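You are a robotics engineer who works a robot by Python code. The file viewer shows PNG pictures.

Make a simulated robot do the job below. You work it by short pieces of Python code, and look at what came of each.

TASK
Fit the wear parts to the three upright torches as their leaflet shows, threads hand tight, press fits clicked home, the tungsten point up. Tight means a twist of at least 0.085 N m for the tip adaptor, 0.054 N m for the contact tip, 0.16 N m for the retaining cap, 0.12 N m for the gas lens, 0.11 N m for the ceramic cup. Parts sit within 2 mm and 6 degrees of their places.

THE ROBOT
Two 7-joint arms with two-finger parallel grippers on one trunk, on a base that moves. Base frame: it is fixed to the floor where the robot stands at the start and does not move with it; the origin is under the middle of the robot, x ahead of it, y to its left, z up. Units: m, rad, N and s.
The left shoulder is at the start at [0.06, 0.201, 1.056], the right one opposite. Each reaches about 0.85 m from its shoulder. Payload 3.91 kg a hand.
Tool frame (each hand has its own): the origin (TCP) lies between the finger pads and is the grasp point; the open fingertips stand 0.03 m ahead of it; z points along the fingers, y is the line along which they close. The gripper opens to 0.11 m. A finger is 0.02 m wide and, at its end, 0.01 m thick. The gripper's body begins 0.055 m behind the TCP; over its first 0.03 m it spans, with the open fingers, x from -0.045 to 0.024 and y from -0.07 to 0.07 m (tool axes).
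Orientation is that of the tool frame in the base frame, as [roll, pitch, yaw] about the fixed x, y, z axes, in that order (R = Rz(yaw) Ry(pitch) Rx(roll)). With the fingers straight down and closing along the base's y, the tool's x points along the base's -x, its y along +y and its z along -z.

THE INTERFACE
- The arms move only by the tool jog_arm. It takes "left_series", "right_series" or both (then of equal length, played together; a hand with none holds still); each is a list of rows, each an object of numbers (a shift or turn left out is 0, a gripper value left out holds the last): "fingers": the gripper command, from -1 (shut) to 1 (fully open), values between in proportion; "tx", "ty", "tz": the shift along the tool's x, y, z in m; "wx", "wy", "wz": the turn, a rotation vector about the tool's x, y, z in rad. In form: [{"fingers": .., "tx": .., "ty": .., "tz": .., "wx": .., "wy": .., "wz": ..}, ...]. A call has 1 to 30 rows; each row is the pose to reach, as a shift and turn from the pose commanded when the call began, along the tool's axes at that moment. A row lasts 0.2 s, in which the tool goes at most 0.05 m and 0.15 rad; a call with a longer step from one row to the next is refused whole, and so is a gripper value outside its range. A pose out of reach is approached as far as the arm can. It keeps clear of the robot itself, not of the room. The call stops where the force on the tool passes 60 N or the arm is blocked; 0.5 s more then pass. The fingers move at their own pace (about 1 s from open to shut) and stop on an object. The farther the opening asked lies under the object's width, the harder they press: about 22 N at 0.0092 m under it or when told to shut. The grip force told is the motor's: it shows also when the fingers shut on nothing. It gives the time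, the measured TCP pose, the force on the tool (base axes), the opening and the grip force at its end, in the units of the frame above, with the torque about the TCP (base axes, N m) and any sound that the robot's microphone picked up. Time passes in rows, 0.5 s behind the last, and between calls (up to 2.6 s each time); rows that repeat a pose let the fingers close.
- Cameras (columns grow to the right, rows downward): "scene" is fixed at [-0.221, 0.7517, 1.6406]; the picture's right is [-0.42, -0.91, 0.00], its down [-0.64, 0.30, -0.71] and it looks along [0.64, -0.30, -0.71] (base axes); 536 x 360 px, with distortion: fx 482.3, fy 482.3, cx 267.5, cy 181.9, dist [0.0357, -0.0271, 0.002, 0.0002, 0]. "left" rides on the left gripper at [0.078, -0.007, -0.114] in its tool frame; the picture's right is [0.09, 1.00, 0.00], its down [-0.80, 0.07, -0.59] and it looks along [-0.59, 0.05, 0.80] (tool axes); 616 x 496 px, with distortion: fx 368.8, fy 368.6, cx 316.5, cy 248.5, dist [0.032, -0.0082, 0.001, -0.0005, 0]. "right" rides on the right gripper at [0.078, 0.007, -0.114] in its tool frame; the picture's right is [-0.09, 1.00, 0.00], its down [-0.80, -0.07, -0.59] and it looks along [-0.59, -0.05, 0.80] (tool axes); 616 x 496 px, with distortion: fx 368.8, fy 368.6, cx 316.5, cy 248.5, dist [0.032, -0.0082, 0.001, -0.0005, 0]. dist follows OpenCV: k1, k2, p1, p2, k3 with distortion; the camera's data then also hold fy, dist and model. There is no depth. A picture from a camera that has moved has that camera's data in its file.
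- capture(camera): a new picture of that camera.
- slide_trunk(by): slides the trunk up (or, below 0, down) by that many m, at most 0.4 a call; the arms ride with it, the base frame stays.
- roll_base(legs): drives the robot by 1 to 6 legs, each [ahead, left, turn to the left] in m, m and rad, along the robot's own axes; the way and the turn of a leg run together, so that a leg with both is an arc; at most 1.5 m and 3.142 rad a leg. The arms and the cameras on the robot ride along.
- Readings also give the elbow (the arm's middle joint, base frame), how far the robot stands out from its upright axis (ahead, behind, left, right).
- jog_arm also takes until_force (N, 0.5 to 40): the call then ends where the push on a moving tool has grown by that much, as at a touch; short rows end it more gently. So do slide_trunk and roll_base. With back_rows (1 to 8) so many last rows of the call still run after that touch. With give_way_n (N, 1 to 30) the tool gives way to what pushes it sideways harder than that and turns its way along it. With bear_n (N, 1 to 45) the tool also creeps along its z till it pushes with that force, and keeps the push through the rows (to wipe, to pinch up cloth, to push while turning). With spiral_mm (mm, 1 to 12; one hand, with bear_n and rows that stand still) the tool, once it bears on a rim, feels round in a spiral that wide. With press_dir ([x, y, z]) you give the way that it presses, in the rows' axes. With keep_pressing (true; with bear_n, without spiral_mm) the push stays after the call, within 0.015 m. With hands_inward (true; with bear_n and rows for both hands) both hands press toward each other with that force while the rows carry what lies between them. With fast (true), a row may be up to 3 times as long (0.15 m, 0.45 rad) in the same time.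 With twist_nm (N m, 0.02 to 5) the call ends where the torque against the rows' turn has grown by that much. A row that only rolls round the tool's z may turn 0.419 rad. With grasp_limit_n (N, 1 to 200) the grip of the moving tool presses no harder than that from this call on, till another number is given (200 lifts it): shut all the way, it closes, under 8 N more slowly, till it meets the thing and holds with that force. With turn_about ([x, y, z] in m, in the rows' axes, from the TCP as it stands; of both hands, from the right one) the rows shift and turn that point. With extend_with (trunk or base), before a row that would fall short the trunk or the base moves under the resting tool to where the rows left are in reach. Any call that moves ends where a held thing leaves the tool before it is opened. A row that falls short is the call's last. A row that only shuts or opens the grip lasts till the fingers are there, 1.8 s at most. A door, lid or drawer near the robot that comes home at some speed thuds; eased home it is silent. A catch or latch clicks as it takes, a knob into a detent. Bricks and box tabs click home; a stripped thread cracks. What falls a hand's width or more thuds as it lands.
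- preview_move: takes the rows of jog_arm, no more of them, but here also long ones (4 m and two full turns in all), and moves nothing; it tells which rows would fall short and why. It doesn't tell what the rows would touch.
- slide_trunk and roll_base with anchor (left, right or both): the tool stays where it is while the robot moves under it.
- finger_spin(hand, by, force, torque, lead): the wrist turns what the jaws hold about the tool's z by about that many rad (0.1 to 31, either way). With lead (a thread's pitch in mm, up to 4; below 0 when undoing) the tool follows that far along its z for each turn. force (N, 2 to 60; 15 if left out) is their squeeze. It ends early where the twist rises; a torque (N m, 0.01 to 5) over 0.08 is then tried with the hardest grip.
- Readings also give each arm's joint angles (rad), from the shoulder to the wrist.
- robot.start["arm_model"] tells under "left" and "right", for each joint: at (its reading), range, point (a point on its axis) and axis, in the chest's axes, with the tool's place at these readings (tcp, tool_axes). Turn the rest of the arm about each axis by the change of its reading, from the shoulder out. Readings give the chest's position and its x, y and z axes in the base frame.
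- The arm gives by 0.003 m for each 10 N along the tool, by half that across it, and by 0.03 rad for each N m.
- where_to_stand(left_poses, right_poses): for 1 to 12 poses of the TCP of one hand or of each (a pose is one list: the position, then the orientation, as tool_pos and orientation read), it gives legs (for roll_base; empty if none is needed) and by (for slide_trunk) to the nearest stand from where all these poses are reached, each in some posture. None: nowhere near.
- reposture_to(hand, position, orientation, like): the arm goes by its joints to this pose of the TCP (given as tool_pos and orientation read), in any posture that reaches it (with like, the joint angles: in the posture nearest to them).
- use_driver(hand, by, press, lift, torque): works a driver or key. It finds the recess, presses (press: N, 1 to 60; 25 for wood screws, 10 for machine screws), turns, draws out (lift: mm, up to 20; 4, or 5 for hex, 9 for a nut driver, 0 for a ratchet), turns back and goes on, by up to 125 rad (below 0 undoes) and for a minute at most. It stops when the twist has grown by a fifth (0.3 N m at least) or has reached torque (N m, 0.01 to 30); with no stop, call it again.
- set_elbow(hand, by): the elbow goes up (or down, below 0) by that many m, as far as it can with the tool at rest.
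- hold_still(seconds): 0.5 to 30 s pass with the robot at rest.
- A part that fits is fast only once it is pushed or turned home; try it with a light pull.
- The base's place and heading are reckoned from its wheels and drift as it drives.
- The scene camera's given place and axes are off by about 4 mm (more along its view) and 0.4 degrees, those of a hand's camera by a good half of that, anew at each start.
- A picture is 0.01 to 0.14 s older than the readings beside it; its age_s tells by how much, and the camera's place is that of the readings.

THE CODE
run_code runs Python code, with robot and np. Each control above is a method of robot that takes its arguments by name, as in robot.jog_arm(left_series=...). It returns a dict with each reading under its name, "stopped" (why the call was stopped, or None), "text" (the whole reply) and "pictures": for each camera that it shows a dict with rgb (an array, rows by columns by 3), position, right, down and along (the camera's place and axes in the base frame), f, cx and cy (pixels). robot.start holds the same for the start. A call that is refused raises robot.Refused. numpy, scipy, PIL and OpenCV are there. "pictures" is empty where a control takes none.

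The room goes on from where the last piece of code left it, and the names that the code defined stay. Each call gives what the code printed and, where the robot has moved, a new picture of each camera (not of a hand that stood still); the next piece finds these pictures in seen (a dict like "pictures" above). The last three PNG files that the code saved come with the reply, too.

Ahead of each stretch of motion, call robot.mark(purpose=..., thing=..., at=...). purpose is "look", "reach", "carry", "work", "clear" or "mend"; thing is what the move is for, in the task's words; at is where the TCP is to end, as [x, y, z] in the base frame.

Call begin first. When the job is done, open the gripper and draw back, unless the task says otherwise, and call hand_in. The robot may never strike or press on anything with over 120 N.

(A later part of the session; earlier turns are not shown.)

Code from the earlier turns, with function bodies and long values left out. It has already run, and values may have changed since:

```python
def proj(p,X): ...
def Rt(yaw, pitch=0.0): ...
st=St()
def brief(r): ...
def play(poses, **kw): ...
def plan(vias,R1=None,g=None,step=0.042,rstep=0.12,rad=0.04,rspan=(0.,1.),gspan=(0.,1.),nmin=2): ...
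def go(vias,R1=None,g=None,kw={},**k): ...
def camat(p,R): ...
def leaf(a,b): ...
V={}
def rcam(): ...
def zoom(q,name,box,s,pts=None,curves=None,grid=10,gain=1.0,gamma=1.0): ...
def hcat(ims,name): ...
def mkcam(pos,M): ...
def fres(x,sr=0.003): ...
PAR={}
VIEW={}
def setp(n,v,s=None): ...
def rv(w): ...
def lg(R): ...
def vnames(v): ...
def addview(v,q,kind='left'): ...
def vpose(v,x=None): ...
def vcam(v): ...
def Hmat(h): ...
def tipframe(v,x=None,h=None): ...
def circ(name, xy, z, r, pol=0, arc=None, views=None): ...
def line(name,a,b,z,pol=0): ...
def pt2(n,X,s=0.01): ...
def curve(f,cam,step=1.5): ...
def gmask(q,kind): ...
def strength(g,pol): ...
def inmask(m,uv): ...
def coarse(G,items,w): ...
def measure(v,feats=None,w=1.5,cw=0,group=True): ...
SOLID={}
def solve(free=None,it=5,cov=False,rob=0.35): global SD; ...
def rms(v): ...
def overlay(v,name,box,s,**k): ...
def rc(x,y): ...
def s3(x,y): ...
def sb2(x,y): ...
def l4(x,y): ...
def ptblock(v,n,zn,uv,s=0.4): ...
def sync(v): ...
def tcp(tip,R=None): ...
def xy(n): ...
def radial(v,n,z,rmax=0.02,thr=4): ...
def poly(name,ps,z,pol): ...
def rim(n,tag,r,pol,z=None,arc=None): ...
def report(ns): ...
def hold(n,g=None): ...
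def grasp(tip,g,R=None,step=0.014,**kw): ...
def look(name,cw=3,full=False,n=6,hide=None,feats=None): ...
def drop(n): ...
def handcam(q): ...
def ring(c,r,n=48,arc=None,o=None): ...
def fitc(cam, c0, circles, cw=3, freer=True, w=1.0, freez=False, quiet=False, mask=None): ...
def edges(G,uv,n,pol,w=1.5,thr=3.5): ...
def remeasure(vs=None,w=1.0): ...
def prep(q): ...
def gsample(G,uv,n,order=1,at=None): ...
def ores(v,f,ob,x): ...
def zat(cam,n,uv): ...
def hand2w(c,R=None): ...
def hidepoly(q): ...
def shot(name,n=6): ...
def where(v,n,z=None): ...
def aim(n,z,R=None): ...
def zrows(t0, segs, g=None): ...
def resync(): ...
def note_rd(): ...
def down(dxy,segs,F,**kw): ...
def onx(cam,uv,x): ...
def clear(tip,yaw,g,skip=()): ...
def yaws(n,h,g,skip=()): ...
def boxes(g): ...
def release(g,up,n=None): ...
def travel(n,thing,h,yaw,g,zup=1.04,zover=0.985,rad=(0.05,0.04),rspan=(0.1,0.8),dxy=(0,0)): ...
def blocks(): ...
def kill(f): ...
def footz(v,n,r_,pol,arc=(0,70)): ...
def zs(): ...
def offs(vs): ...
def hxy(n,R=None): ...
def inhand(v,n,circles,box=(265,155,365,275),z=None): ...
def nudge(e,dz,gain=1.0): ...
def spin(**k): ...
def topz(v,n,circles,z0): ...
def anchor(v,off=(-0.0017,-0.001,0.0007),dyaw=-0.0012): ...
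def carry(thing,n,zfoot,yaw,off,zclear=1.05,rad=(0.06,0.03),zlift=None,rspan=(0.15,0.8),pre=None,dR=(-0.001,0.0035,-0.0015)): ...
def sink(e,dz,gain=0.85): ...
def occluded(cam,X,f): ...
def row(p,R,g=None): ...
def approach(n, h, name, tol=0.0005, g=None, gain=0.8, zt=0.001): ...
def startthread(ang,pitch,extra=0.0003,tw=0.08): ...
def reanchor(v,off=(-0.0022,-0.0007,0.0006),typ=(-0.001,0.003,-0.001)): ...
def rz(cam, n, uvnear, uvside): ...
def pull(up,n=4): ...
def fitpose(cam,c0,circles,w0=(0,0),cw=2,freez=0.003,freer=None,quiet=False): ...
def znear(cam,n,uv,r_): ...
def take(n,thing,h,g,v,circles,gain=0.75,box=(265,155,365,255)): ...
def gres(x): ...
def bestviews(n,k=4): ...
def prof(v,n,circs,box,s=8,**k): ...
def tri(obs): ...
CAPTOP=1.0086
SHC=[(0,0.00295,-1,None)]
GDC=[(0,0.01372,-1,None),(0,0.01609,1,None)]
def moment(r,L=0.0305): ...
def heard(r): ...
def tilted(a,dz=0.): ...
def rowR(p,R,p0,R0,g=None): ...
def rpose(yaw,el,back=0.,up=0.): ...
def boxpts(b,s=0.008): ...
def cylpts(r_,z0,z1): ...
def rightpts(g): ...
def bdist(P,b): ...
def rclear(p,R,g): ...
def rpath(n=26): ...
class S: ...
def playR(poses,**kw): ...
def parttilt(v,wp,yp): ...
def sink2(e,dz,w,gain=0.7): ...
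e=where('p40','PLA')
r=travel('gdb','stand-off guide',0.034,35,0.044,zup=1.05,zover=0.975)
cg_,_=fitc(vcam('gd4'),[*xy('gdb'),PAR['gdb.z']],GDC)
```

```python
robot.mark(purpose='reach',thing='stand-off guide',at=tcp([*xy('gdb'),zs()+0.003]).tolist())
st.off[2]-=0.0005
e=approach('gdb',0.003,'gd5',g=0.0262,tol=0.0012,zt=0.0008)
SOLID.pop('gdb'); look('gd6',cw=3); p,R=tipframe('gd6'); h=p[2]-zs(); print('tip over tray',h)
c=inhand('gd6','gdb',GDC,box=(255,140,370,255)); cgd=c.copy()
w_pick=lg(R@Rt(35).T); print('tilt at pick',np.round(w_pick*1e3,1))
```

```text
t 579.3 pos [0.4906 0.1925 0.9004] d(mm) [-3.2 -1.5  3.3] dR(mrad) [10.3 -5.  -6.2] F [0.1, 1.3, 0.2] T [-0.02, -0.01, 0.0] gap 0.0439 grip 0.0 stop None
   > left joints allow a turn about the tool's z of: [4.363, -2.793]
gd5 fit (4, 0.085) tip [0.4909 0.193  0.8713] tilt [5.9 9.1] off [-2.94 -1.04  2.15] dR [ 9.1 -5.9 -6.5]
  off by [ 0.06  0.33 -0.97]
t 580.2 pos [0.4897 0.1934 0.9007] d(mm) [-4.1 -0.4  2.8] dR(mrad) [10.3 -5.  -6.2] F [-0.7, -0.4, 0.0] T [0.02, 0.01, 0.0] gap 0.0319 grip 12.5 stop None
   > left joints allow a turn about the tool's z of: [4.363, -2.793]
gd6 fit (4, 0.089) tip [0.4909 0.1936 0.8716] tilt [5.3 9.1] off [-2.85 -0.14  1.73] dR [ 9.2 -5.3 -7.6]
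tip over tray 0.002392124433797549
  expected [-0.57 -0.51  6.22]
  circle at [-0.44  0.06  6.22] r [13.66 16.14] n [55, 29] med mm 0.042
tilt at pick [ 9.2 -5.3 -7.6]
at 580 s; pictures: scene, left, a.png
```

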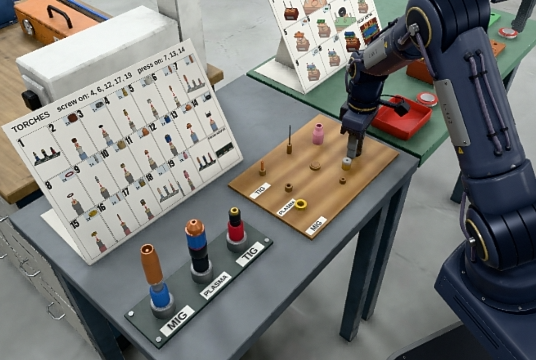

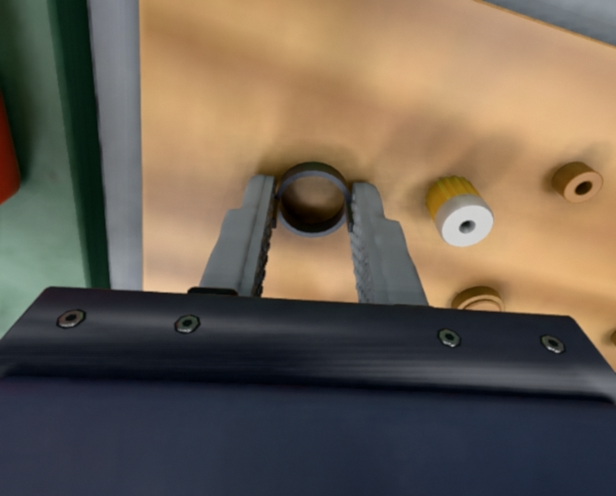

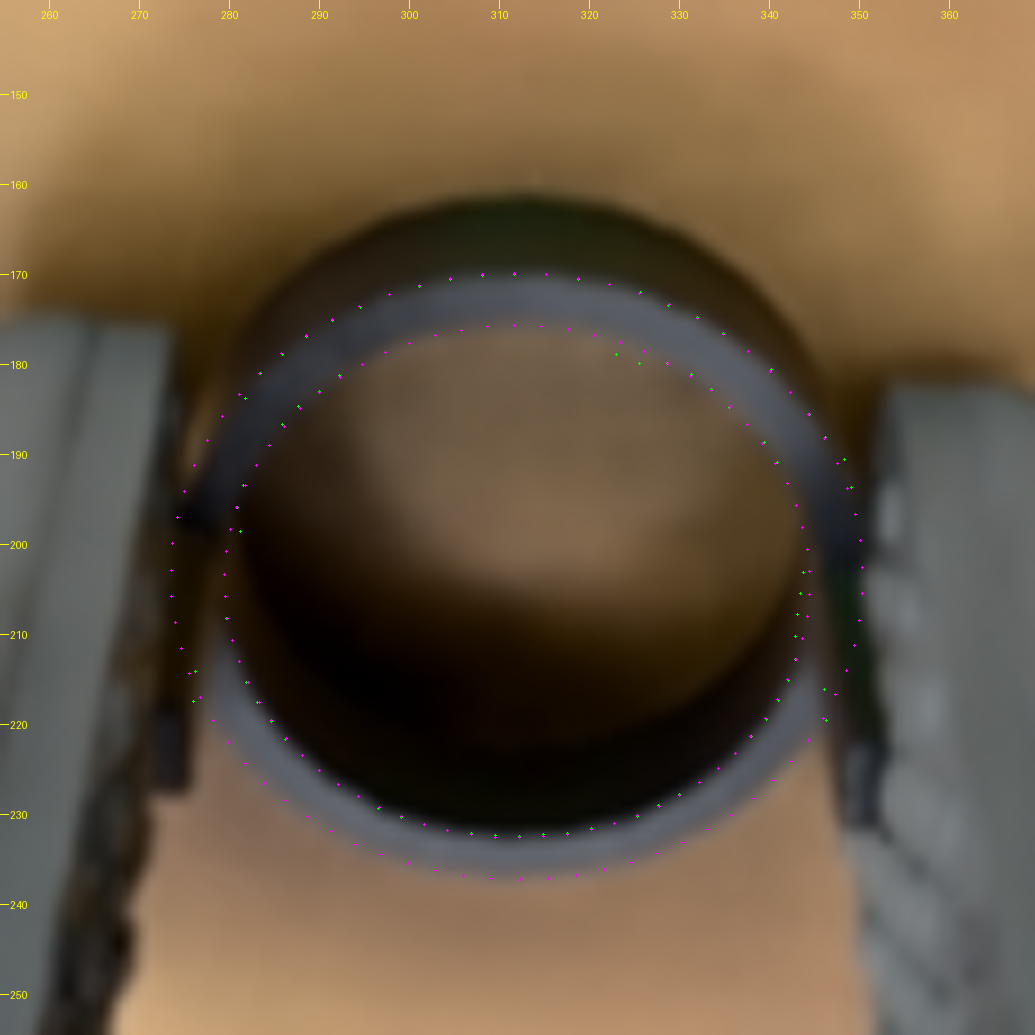

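```python
st.held=(np.array([c[0],c[1],-h]),[(0,0.0086,0.0161)])
r=carry('stand-off guide','PLA',1.0265,24,(-3.0,-1.0,3.5),zclear=1.05,zlift=1.02,dR=(0.005,-0.0055,-0.004))
look('p42',cw=4); e=where('p42','PLA'); print('foot z',e[2]+PAR['PLA.z']); w=parttilt('p42',w_pick,35)
hc=handcam(V['p42']); x=fitpose(hc,cgd,GDC); z,cam=topz('p42','PLA',SHC,1.022)
```

```text
t 584.5 pos [0.3142 0.6438 1.0587] d(mm) [-1.9 -0.3  5.3] dR(mrad) [ 4.4 -3.5  0.7] F [0.2, 0.8, -0.1] T [0.0, -0.02, -0.03] gap 0.0319 grip 12.4 stop None
   > left joints allow a turn about the tool's z of: [2.443, -4.189]
p42 fit (22, 0.077) tip [0.3141 0.6427 1.0296] tilt [2.  3.7] off [-1.99 -1.42  4.22] dR [ 3.7 -2.  -1. ]
  part foot from PLA [ 1.   -0.42 45.3 ]
foot z 1.0272261401516454
  part tilt mrad (about x, y) [-4.3  4.9]
  centre [-0.39  0.07  6.11] tilt deg [-0.2  0. ] r [13.72 16.09] med 0.043
  circle at [ 312.72  643.04 1022.  ] r [2.99] n [23] med mm 0.023
  top at 1.02201 side miss mm [-0.01  0.01]
at 585 s; pictures: scene, left
```

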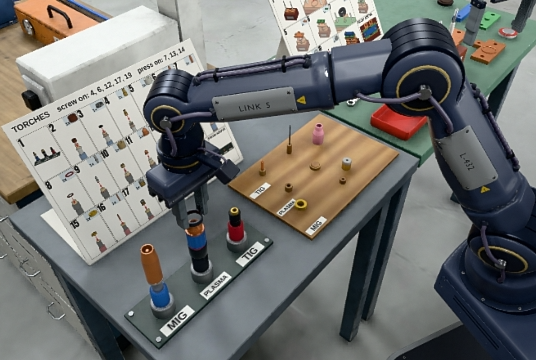

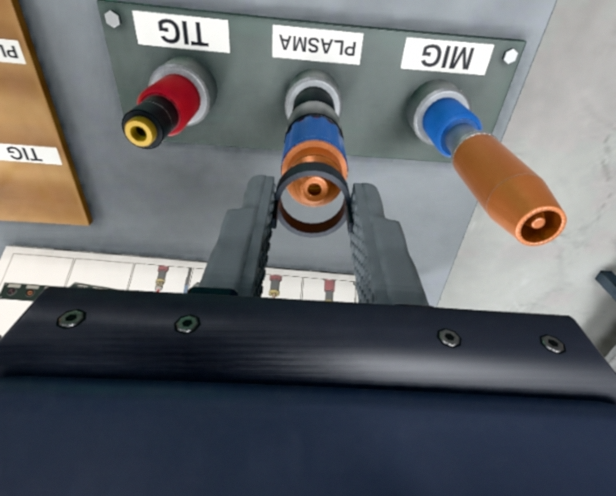

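```python
r=sink2(np.array([0.0005,-0.00015,0]),0.0102,[0.002,-0.002],1.0)
look('p43',cw=3); e=where('p43','PLA'); print('foot z',e[2]+PAR['PLA.z']); w=parttilt('p43',w_pick,35)
```

```text
t 585.6 pos [0.3151 0.6424 1.0473] d(mm) [-0.5 -1.8  4.1] dR(mrad) [ 2.4 -1.5  0.7] F [-0.3, 1.0, -0.4] T [0.04, 0.01, 0.0] gap 0.0319 grip 12.1 stop None
   > left joints allow a turn about the tool's z of: [2.443, -4.189]
p43 fit (21, 0.081) tip [0.3138 0.6429 1.0189] tilt [1.9 3.4] off [-1.81 -1.41  3.73] dR [ 1.4  0.1 -0.9]
  part foot from PLA [ 0.68 -0.26 34.6 ]
foot z 1.016528423719332
  part tilt mrad (about x, y) [-4.6  5. ]
at 586 s; pictures: scene, left
```

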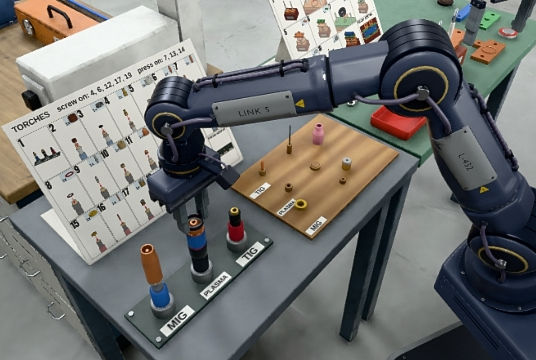

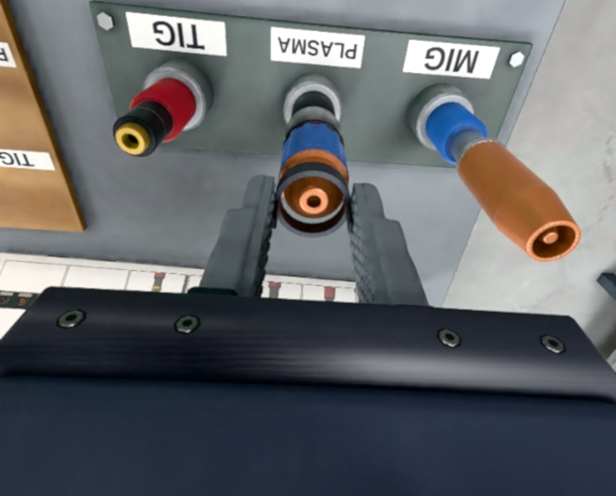

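```python
robot.mark(purpose='work',thing='stand-off guide',at=(st.p-[0,0,0.011]).tolist())
r=down((-0.0002,0.0),[(0.009,0.001),(0.0065,0.0005)],4.2)
look('p44',cw=3); e=where('p44','PLA'); print('foot z',e[2]+PAR['PLA.z']); w=parttilt('p44',w_pick,35); print('moment',moment(r))
z,cam=topz('p44','PLA',SHC,1.022)
zoom(V['p44'],'a.png',(240,100,390,260),6)
```

```text
t 589.3 pos [0.3134 0.643  1.0362] d(mm) [-2.2 -1.2 -7. ] dR(mrad) [ 0.6 -2.3  0.7] F [1.7, -2.6, -1.7] T [-0.01, -0.05, 0.02] gap 0.0319 grip 12.3 stop stopped in row 16 (left hand): the force on the tool changed by as much as was asked; the commanded pose now lies on the row's line, as far along as the tool got
   > left joints allow a turn about the tool's z of: [2.443, -4.189]
   > heard: snap
   > stopped in row 16 (left hand): the force on the tool changed by as much as was asked; the commanded pose now lies on the row's line, as far along as the tool got
p44 fit (20, 0.073) tip [0.3131 0.6433 1.0079] tilt [2.9 3.1] off [-2.28 -0.97  3.8 ] dR [ 1.1 -0.9 -0.8]
  part foot from PLA [ 0.01  0.17 23.57]
foot z 1.005496673162925
  part tilt mrad (about x, y) [-4.9  4. ]
moment [0.069 0.002 0.02 ]
  circle at [ 312.73  643.13 1022.  ] r [2.98] n [23] med mm 0.012
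  top at 1.0221 side miss mm [-0.04  0.08]
at 589 s; pictures: scene, left, a.png
```

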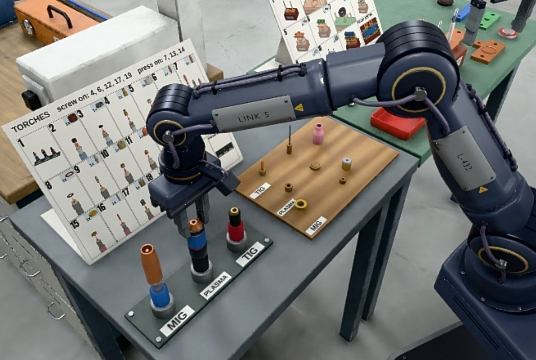

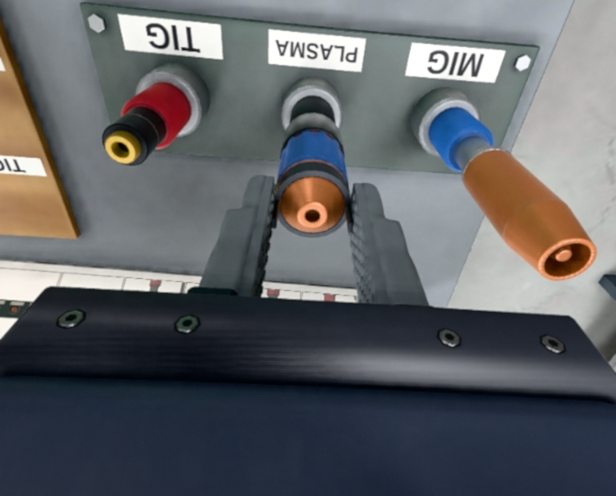

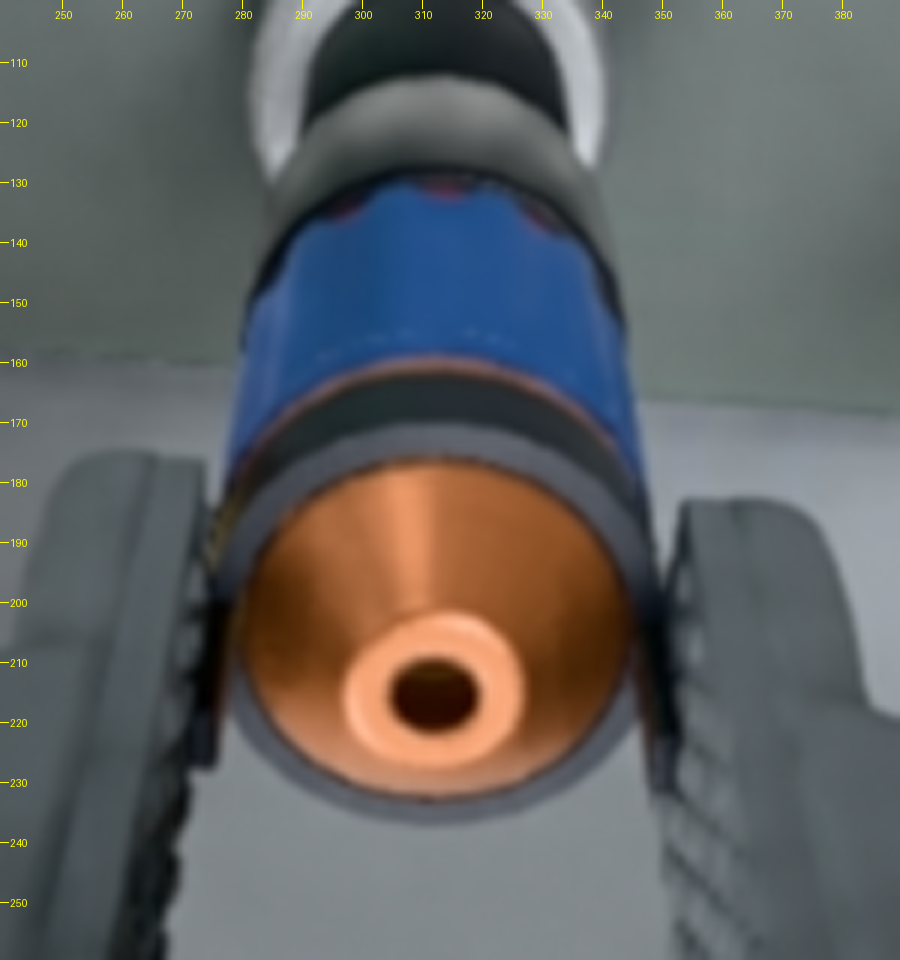

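```python
SOLID['PLA']=lambda:(*xy('PLA'),[(0.87,0.895,0.023),(0.895,1.029,0.0172)])
r=release(0.043,0.04,'stand-off guide')
assert not heard(r)
st.off=np.array([-2.9,-1.0,2.2])*1e-3
r=travel('gask','gasket',0.026,20,0.042,zup=1.058,zover=0.965,rad=(0.03,0.04))
look('gk1',cw=7); print(tipframe('gk1')[0]-np.r_[xy('gask'),zs()])
overlay('gk1','a.png',(0,0,616,330),1.8,grid=50)
zoom(V['leaf1'],'b.png',(0,0,616,310),3,grid=50); zoom(V['leaf2'],'c.png',(0,0,616,310),3,grid=50)
```

```text
t 590.1 pos [0.3119 0.6425 1.0373] d(mm) [-3.5 -1.7  5.2] dR(mrad) [ 9.6 -0.5 -0.2] F [-0.2, 0.3, 0.3] T [-0.02, -0.01, 0.0] gap 0.043 grip 0.0 stop None
   > left joints allow a turn about the tool's z of: [2.443, -4.189]
t 593.1 pos [0.3884 0.3923 0.9233] d(mm) [-4.4 -1.6  3. ] dR(mrad) [ 8.6 -4.3  1.5] F [0.7, -0.7, -0.5] T [-0.02, -0.01, -0.04] gap 0.043 grip 0.1 stop None
   > left joints allow a turn about the tool's z of: [3.316, -3.84]
gk1 fit (11, 0.093) tip [0.3893 0.3919 0.895 ] tilt [ 3.4 10.6] off [-3.49 -1.94  2.71] dR [10.6 -3.4 -0. ]
[-0.0006 -0.0009  0.0258]
at 593 s; pictures: scene, left, a.png, b.png, c.png
```

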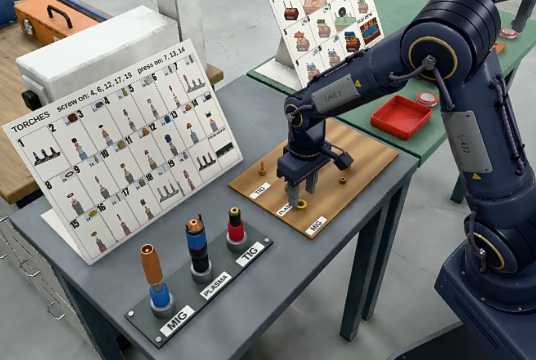

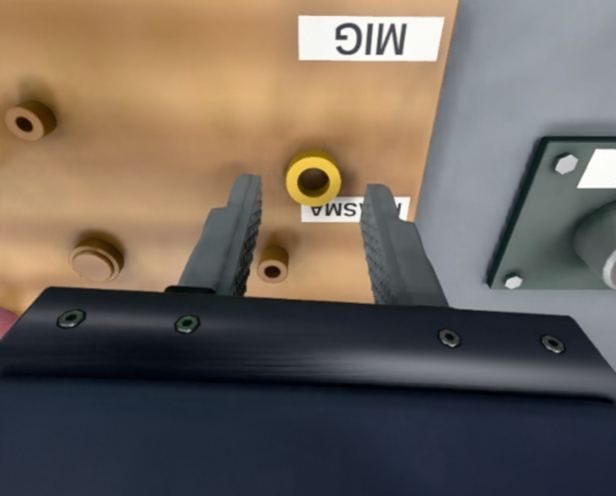

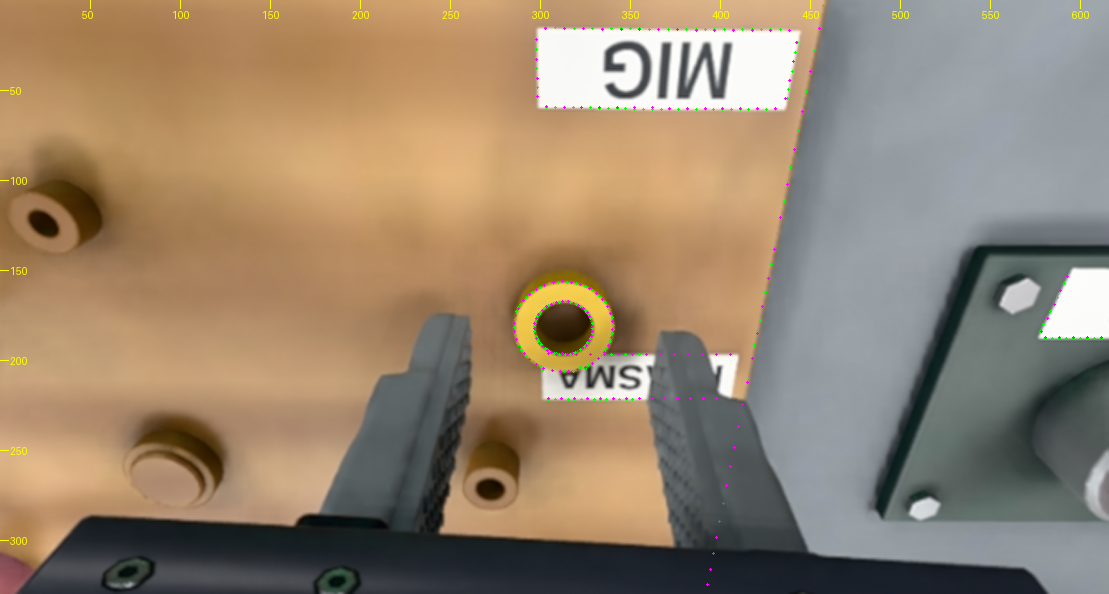

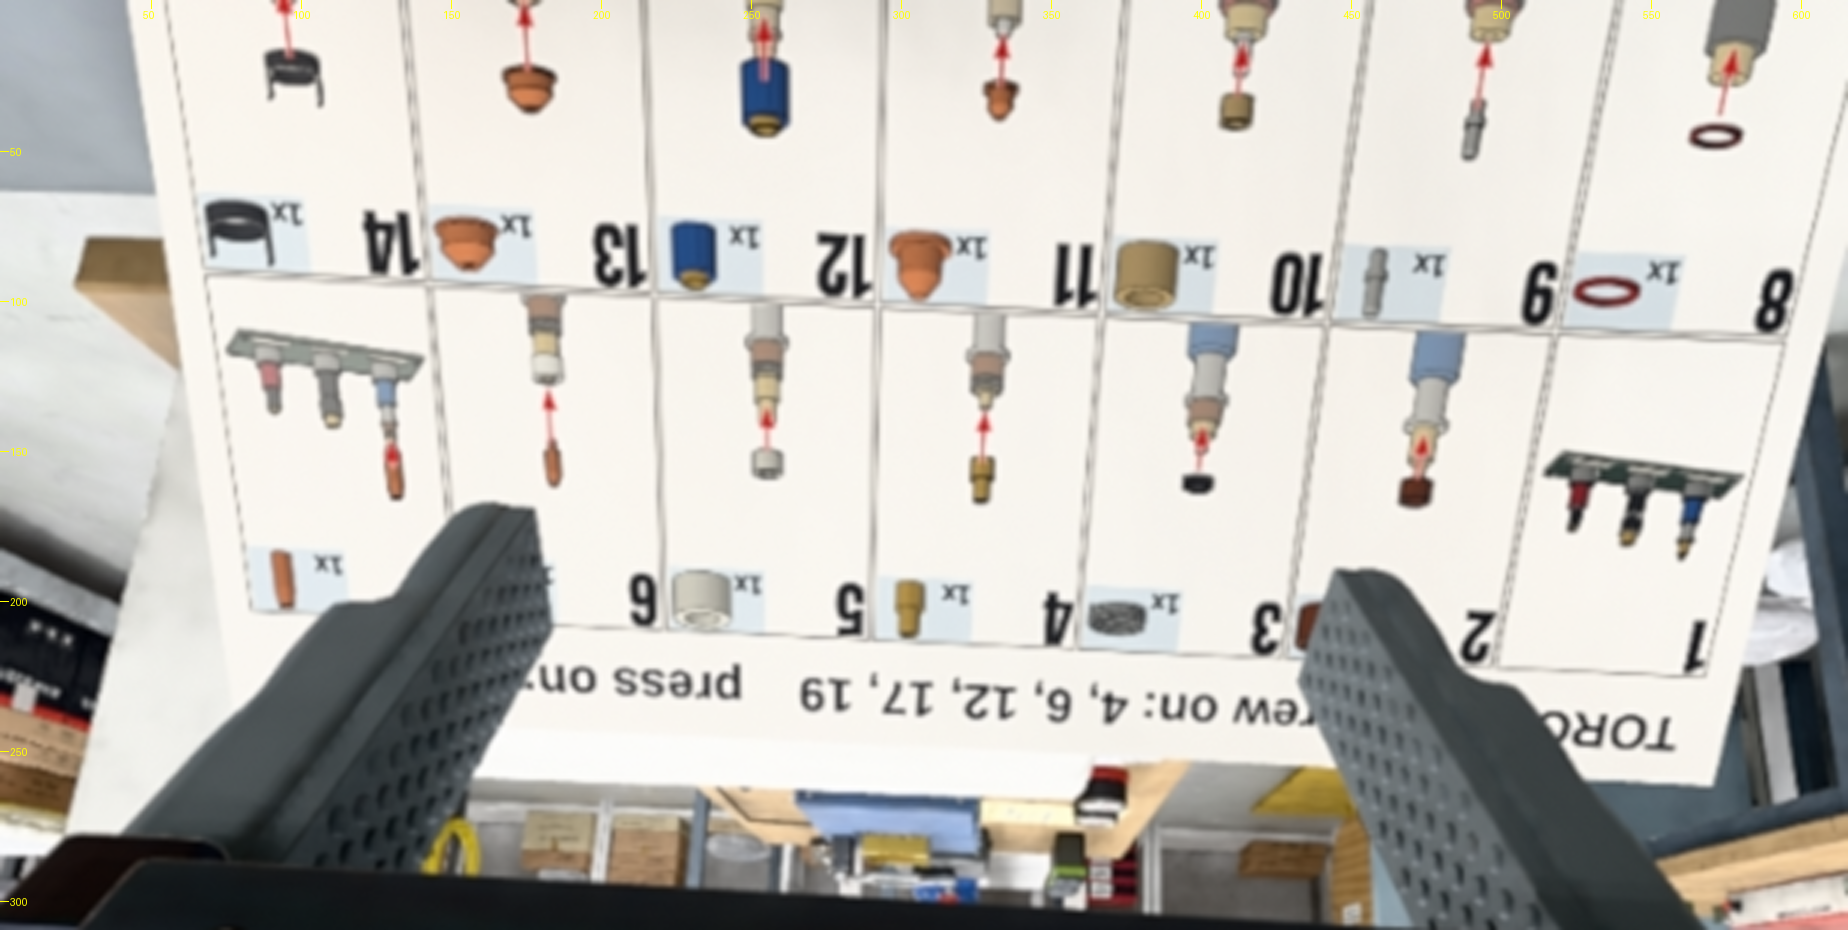

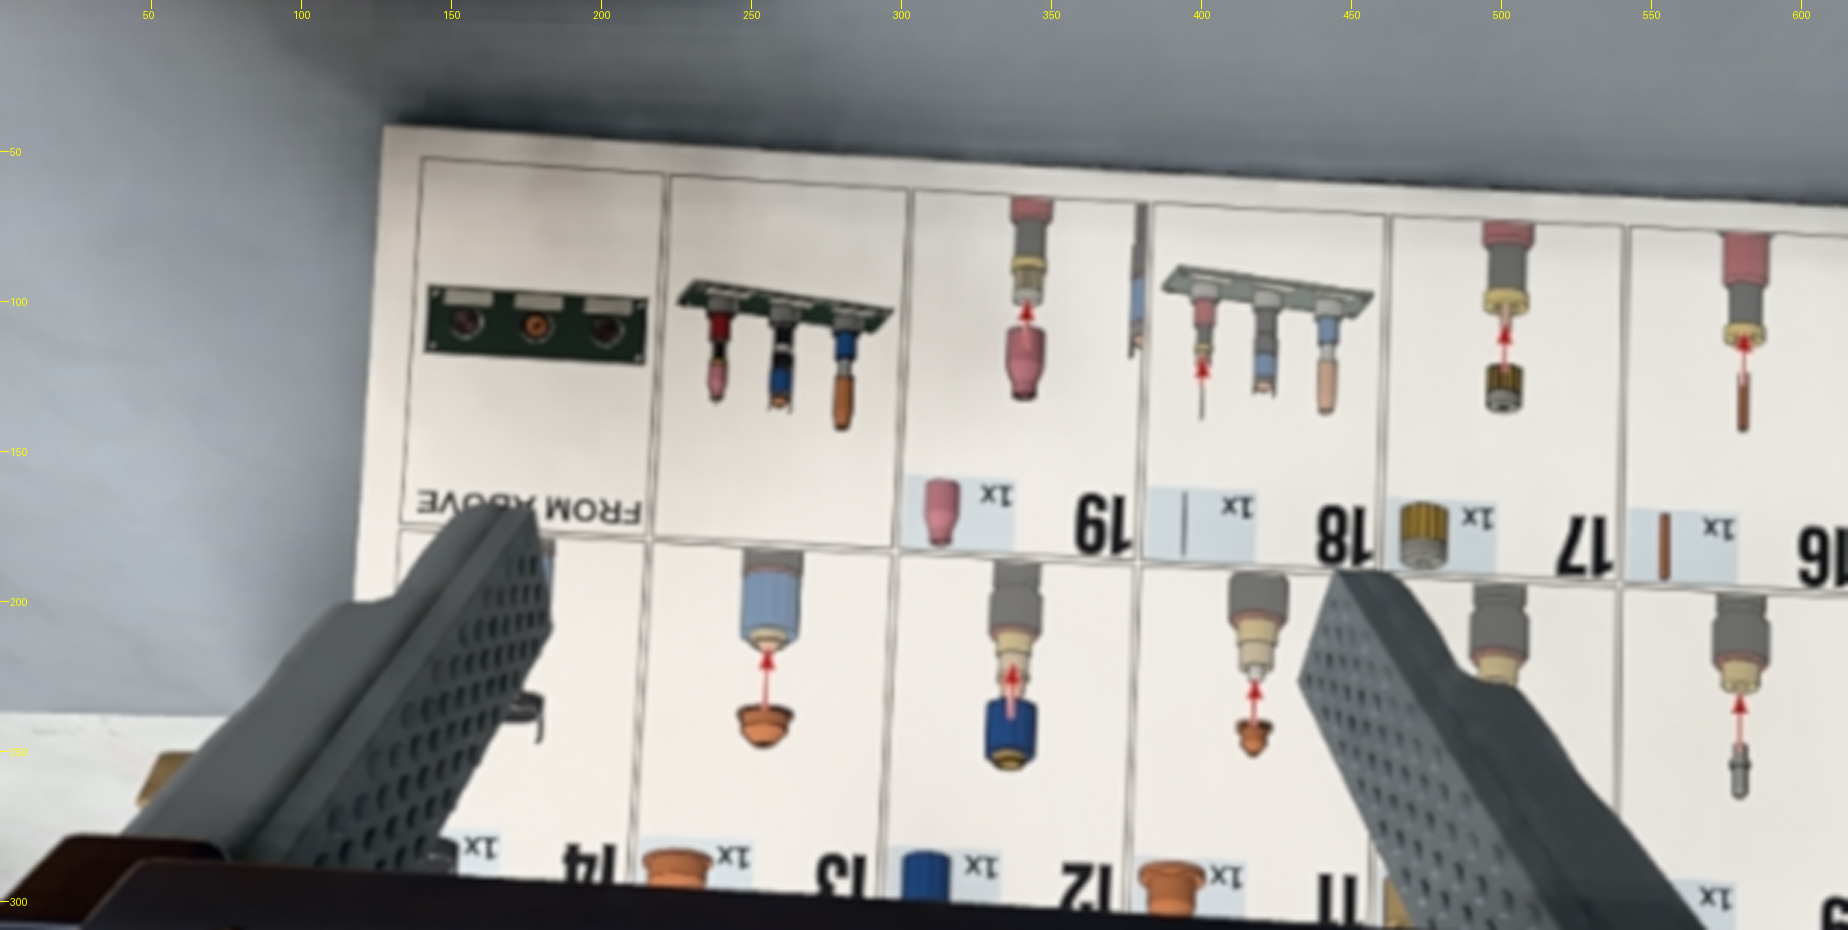

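```python
robot.mark(purpose='reach',thing='gasket',at=tcp([*xy('gask'),zs()+0.0026]).tolist())
st.off+=np.array([0.0005,0.0006,-0.0002])
e=approach('gask',0.0026,'gk2',g=0.020,tol=0.0012,zt=0.0008)
drop('gask'); look('gk3',cw=3); p,R=tipframe('gk3'); h=p[2]-zs(); print('tip over tray',h)
GKC=[(0,0.00772,-1,None),(0,0.01302,1,None)]
c=inhand('gk3','gask',GKC,box=(262,150,362,245)); cgk=c.copy()
def prof2(v,n,z0,circs,box,s=8,**k):
    cam=vcam(v); cs=[]
    for z,r_ in circs:
        X,N=ring(np.r_[xy(n),z0+z*1e-3],r_*1e-3,90,None,cam['position']); cs.append(proj(cam,X))
    return zoom(VIEW[v]['q'],None,box,s,curves=cs,**k)
cs=[(0,7.1),(-6,7.1),(-6,11)]
hcat([prof2('p44','TIG',PAR['TIG.z'],cs,(90,105,170,180),9,gain=1.3,gamma=0.7),prof2('p14','TIG',PAR['TIG.z'],cs,(105,85,185,160),9,gain=1.3,gamma=0.7)],'b.png')
```

```text
t 594.5 pos [0.3888 0.3926 0.9008] d(mm) [-4.1 -1.4  3.5] dR(mrad) [ 8.6 -4.3  1.5] F [-0.5, -0.5, 0.0] T [-0.01, 0.01, 0.06] gap 0.043 grip 0.1 stop None
   > left joints allow a turn about the tool's z of: [3.491, -3.84]
gk2 fit (8, 0.109) tip [0.3901 0.3932 0.8722] tilt [ 3.5 10.3] off [-2.89 -0.84  2.9 ] dR [10.3 -3.5  0.2]
  off by [0.1  0.51 0.39]
t 595.7 pos [0.3888 0.3928 0.901 ] d(mm) [-4.1 -1.2  3.7] dR(mrad) [12.  -2.  -0.4] F [-0.7, -0.9, 0.2] T [0.01, -0.04, 0.0] gap 0.0253 grip 11.8 stop None
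   > left joints allow a turn about the tool's z of: [3.491, -3.84]
gk3 fit (8, 0.166) tip [0.39   0.3935 0.8725] tilt [ 3.  10.5] off [-2.96 -0.58  3.2 ] dR [10.5 -3.   0.6]
tip over tray 0.003290494309148295
  expected [-0.26 -0.47  4.46]
  circle at [-0.18  0.11  4.46] r [ 7.69 12.96] n [61, 57] med mm 0.042
at 596 s; pictures: scene, left, a.png, b.png
```

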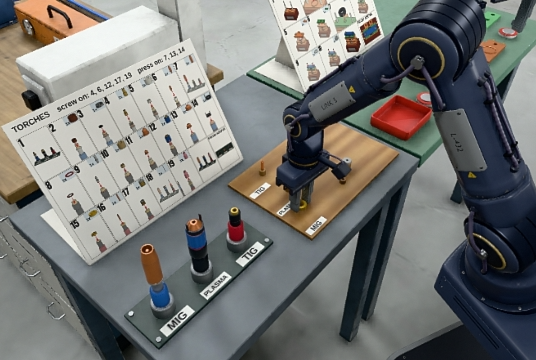

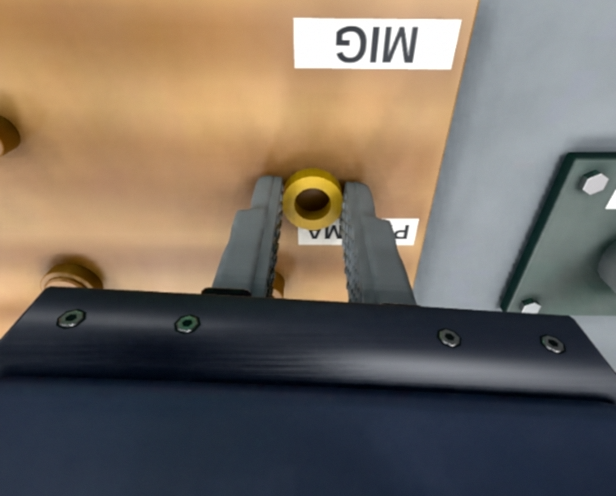

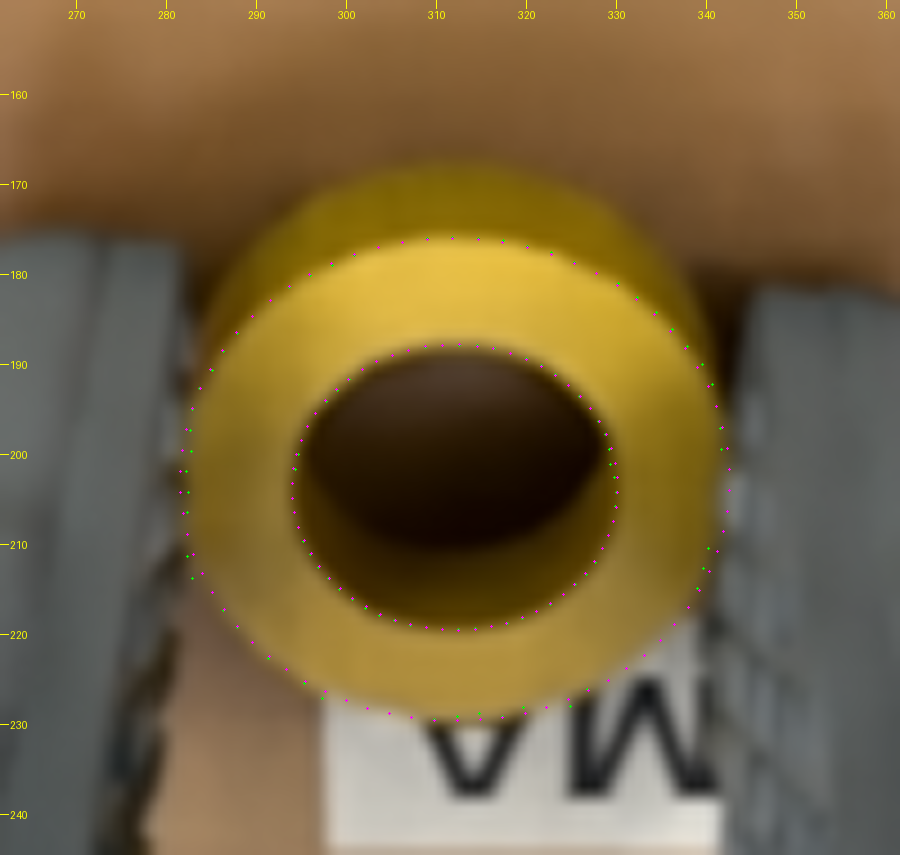

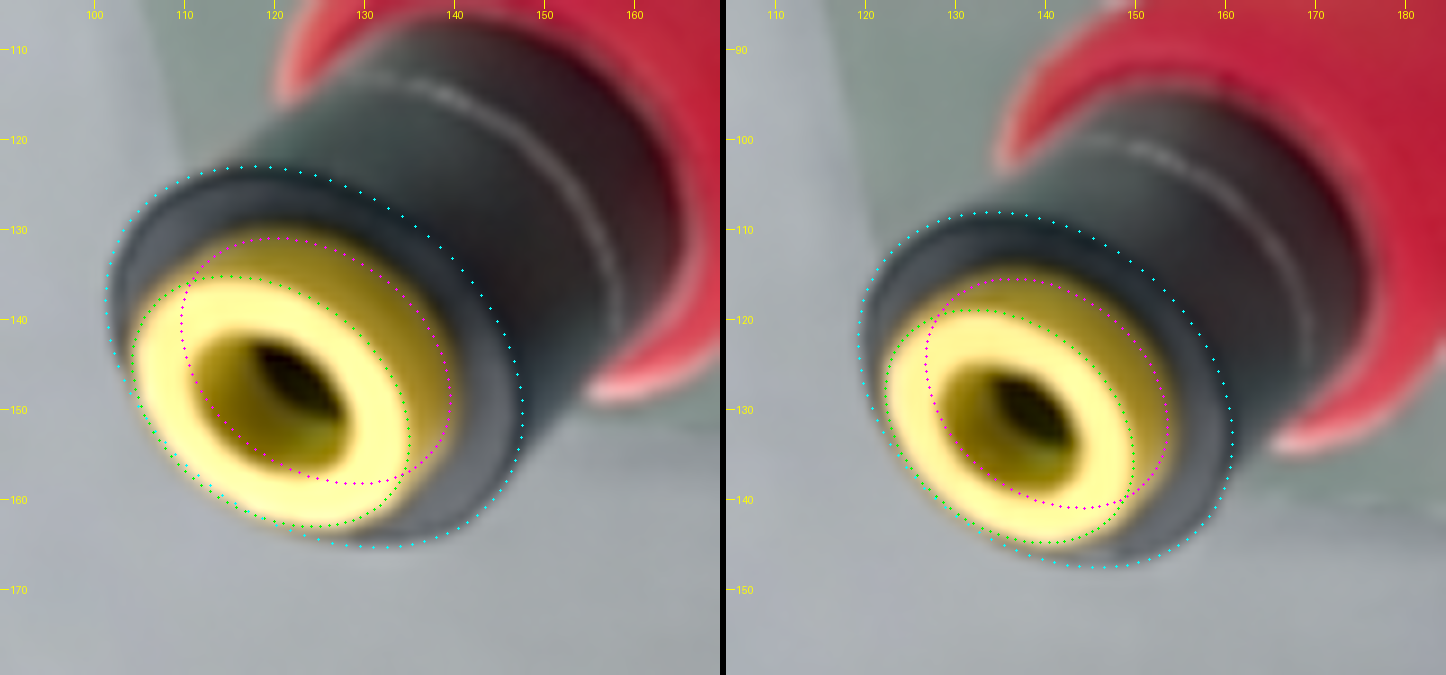

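```python
st.held=(np.array([c[0],c[1],-h]),[(0,0.0078,0.013)])
r=carry('gasket','TIG',PAR['TIG.z']+0.008,24,(-2.8,-1.0,3.6),zclear=1.0,zlift=0.99,dR=(0.007,-0.003,-0.001))
look('t1',cw=4); e=where('t1','TIG')
fitc(handcam(V['t1']),cgk,GKC)
overlay('t1','a.png',(0,0,616,330),1.8,grid=50)
```

```text
t 598.1 pos [0.3515 0.5553 1.0121] d(mm) [-3.3 -2.   4.6] dR(mrad) [ 6.1 -5.  -7.3] F [0.7, 0.0, 0.2] T [0.02, 0.01, 0.0] gap 0.0248 grip 12.0 stop None
   > left joints allow a turn about the tool's z of: [2.793, -4.189]
t1 fit (23, 0.071) tip [0.3516 0.5563 0.9832] tilt [6.7 5.6] off [-3.17 -1.04  3.71] dR [ 5.6 -6.7 -7.7]
  part foot from TIG [-0.36 -0.05  8.11]
  circle at [-0.16  0.09  4.46] r [ 7.74 12.95] n [59, 63] med mm 0.052
at 598 s; pictures: scene, left, a.png
```

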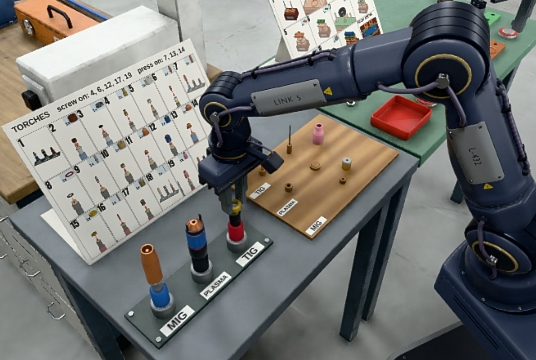

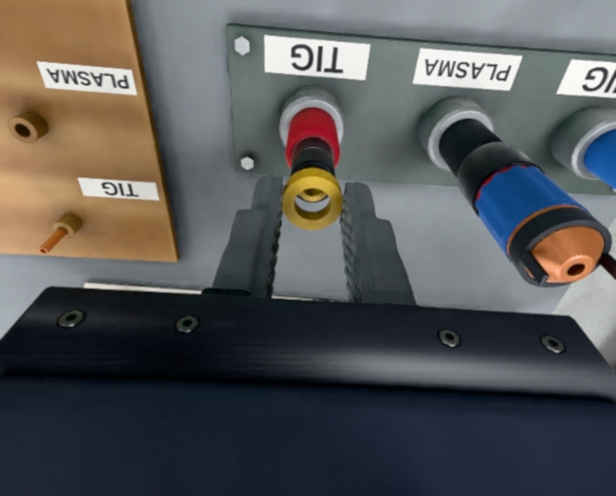

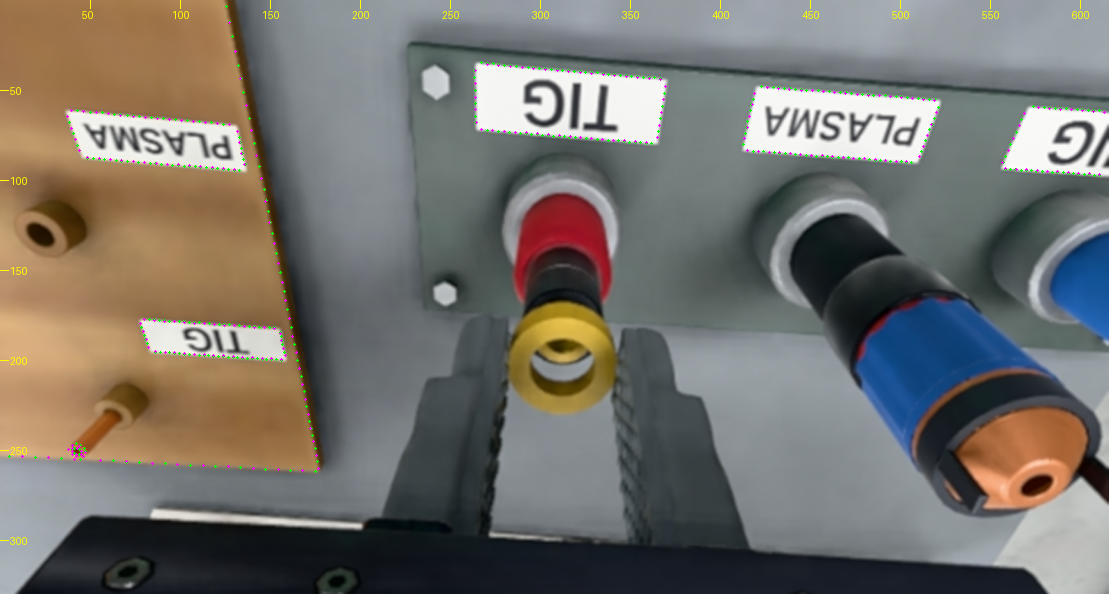

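```python
r=sink(e*0,0.006)
look('t2',cw=3); e=where('t2','TIG')
zoom(V['t2'],'a.png',(260,140,365,250),8)
```

```text
t 599.2 pos [0.353  0.5568 1.008 ] d(mm) [-1.8 -0.5  6.5] dR(mrad) [ 6.5 -5.9 -2.3] F [-0.1, 0.1, 0.1] T [0.01, 0.0, 0.03] gap 0.0248 grip 11.5 stop None
   > left joints allow a turn about the tool's z of: [2.793, -4.189]
t2 fit (23, 0.074) tip [0.3524 0.5565 0.9783] tilt [4.9 4.4] off [-2.37 -0.78  4.8 ] dR [ 4.4 -4.9 -1.3]
  part foot from TIG [0.43 0.21 3.2 ]
at 599 s; pictures: scene, left, a.png
```

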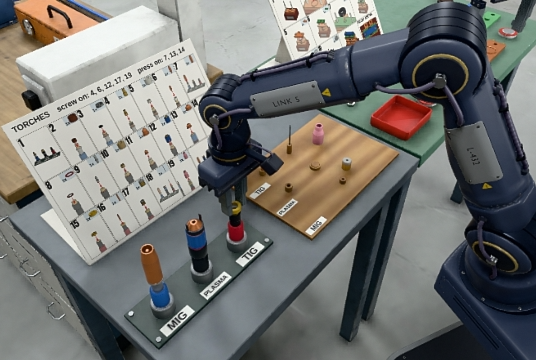

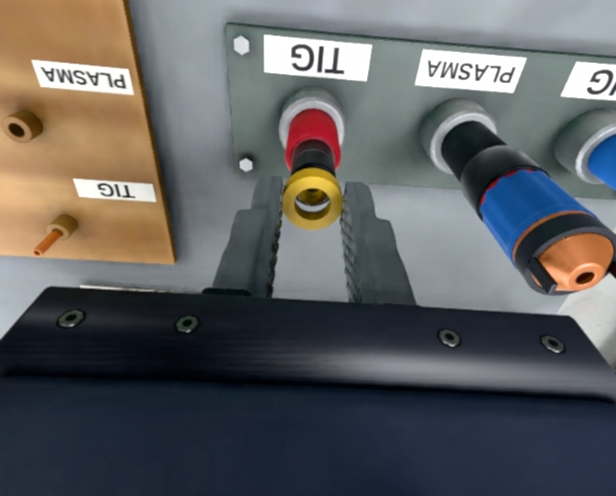

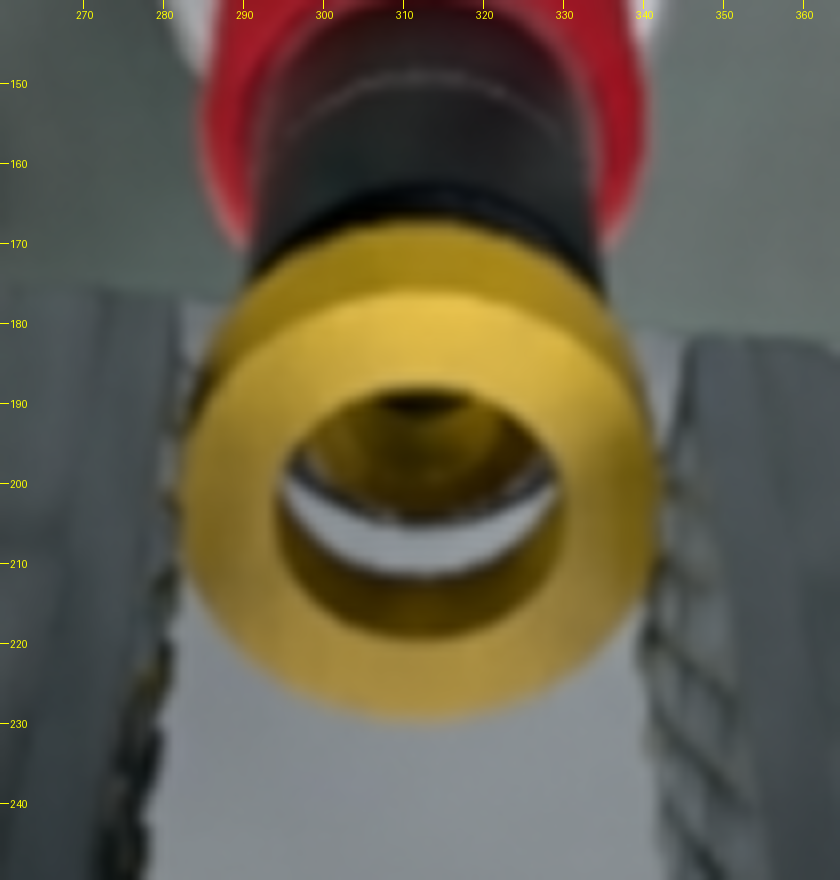

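```python
r=down((-0.00025,-0.0001),[(0.014,0.001)],3)
look('t3',cw=3); e=where('t3','TIG')
hc=handcam(V['t3']); x=fitpose(hc,cgk,GKC)
zoom(V['t3'],'a.png',(260,140,365,250),8)
```

```text
t 601.9 pos [0.3524 0.557  0.9983] d(mm) [-2.4 -0.3 -3.2] dR(mrad) [ 5.3 -3.1 -3.3] F [-2.1, 0.7, 0.5] T [0.02, 0.08, 0.0] gap 0.0248 grip 11.5 stop stopped in row 11 (left hand): the force on the tool changed by as much as was asked; the commanded pose now lies on the row's line, as far along as the tool got
   > left joints allow a turn about the tool's z of: [2.793, -4.189]
   > stopped in row 11 (left hand): the force on the tool changed by as much as was asked; the commanded pose now lies on the row's line, as far along as the tool got
t3 fit (23, 0.07) tip [0.3524 0.5564 0.9695] tilt [3.  4.8] off [-2.05 -0.79  5.63] dR [ 4.8 -3.  -3.2]
  part foot from TIG [ 0.5   0.1  -5.67]
  centre [0.25 0.15 3.72] tilt deg [-0.6 -0.2] r [ 7.72 13.02] med 0.073
at 602 s; pictures: scene, left, a.png
```

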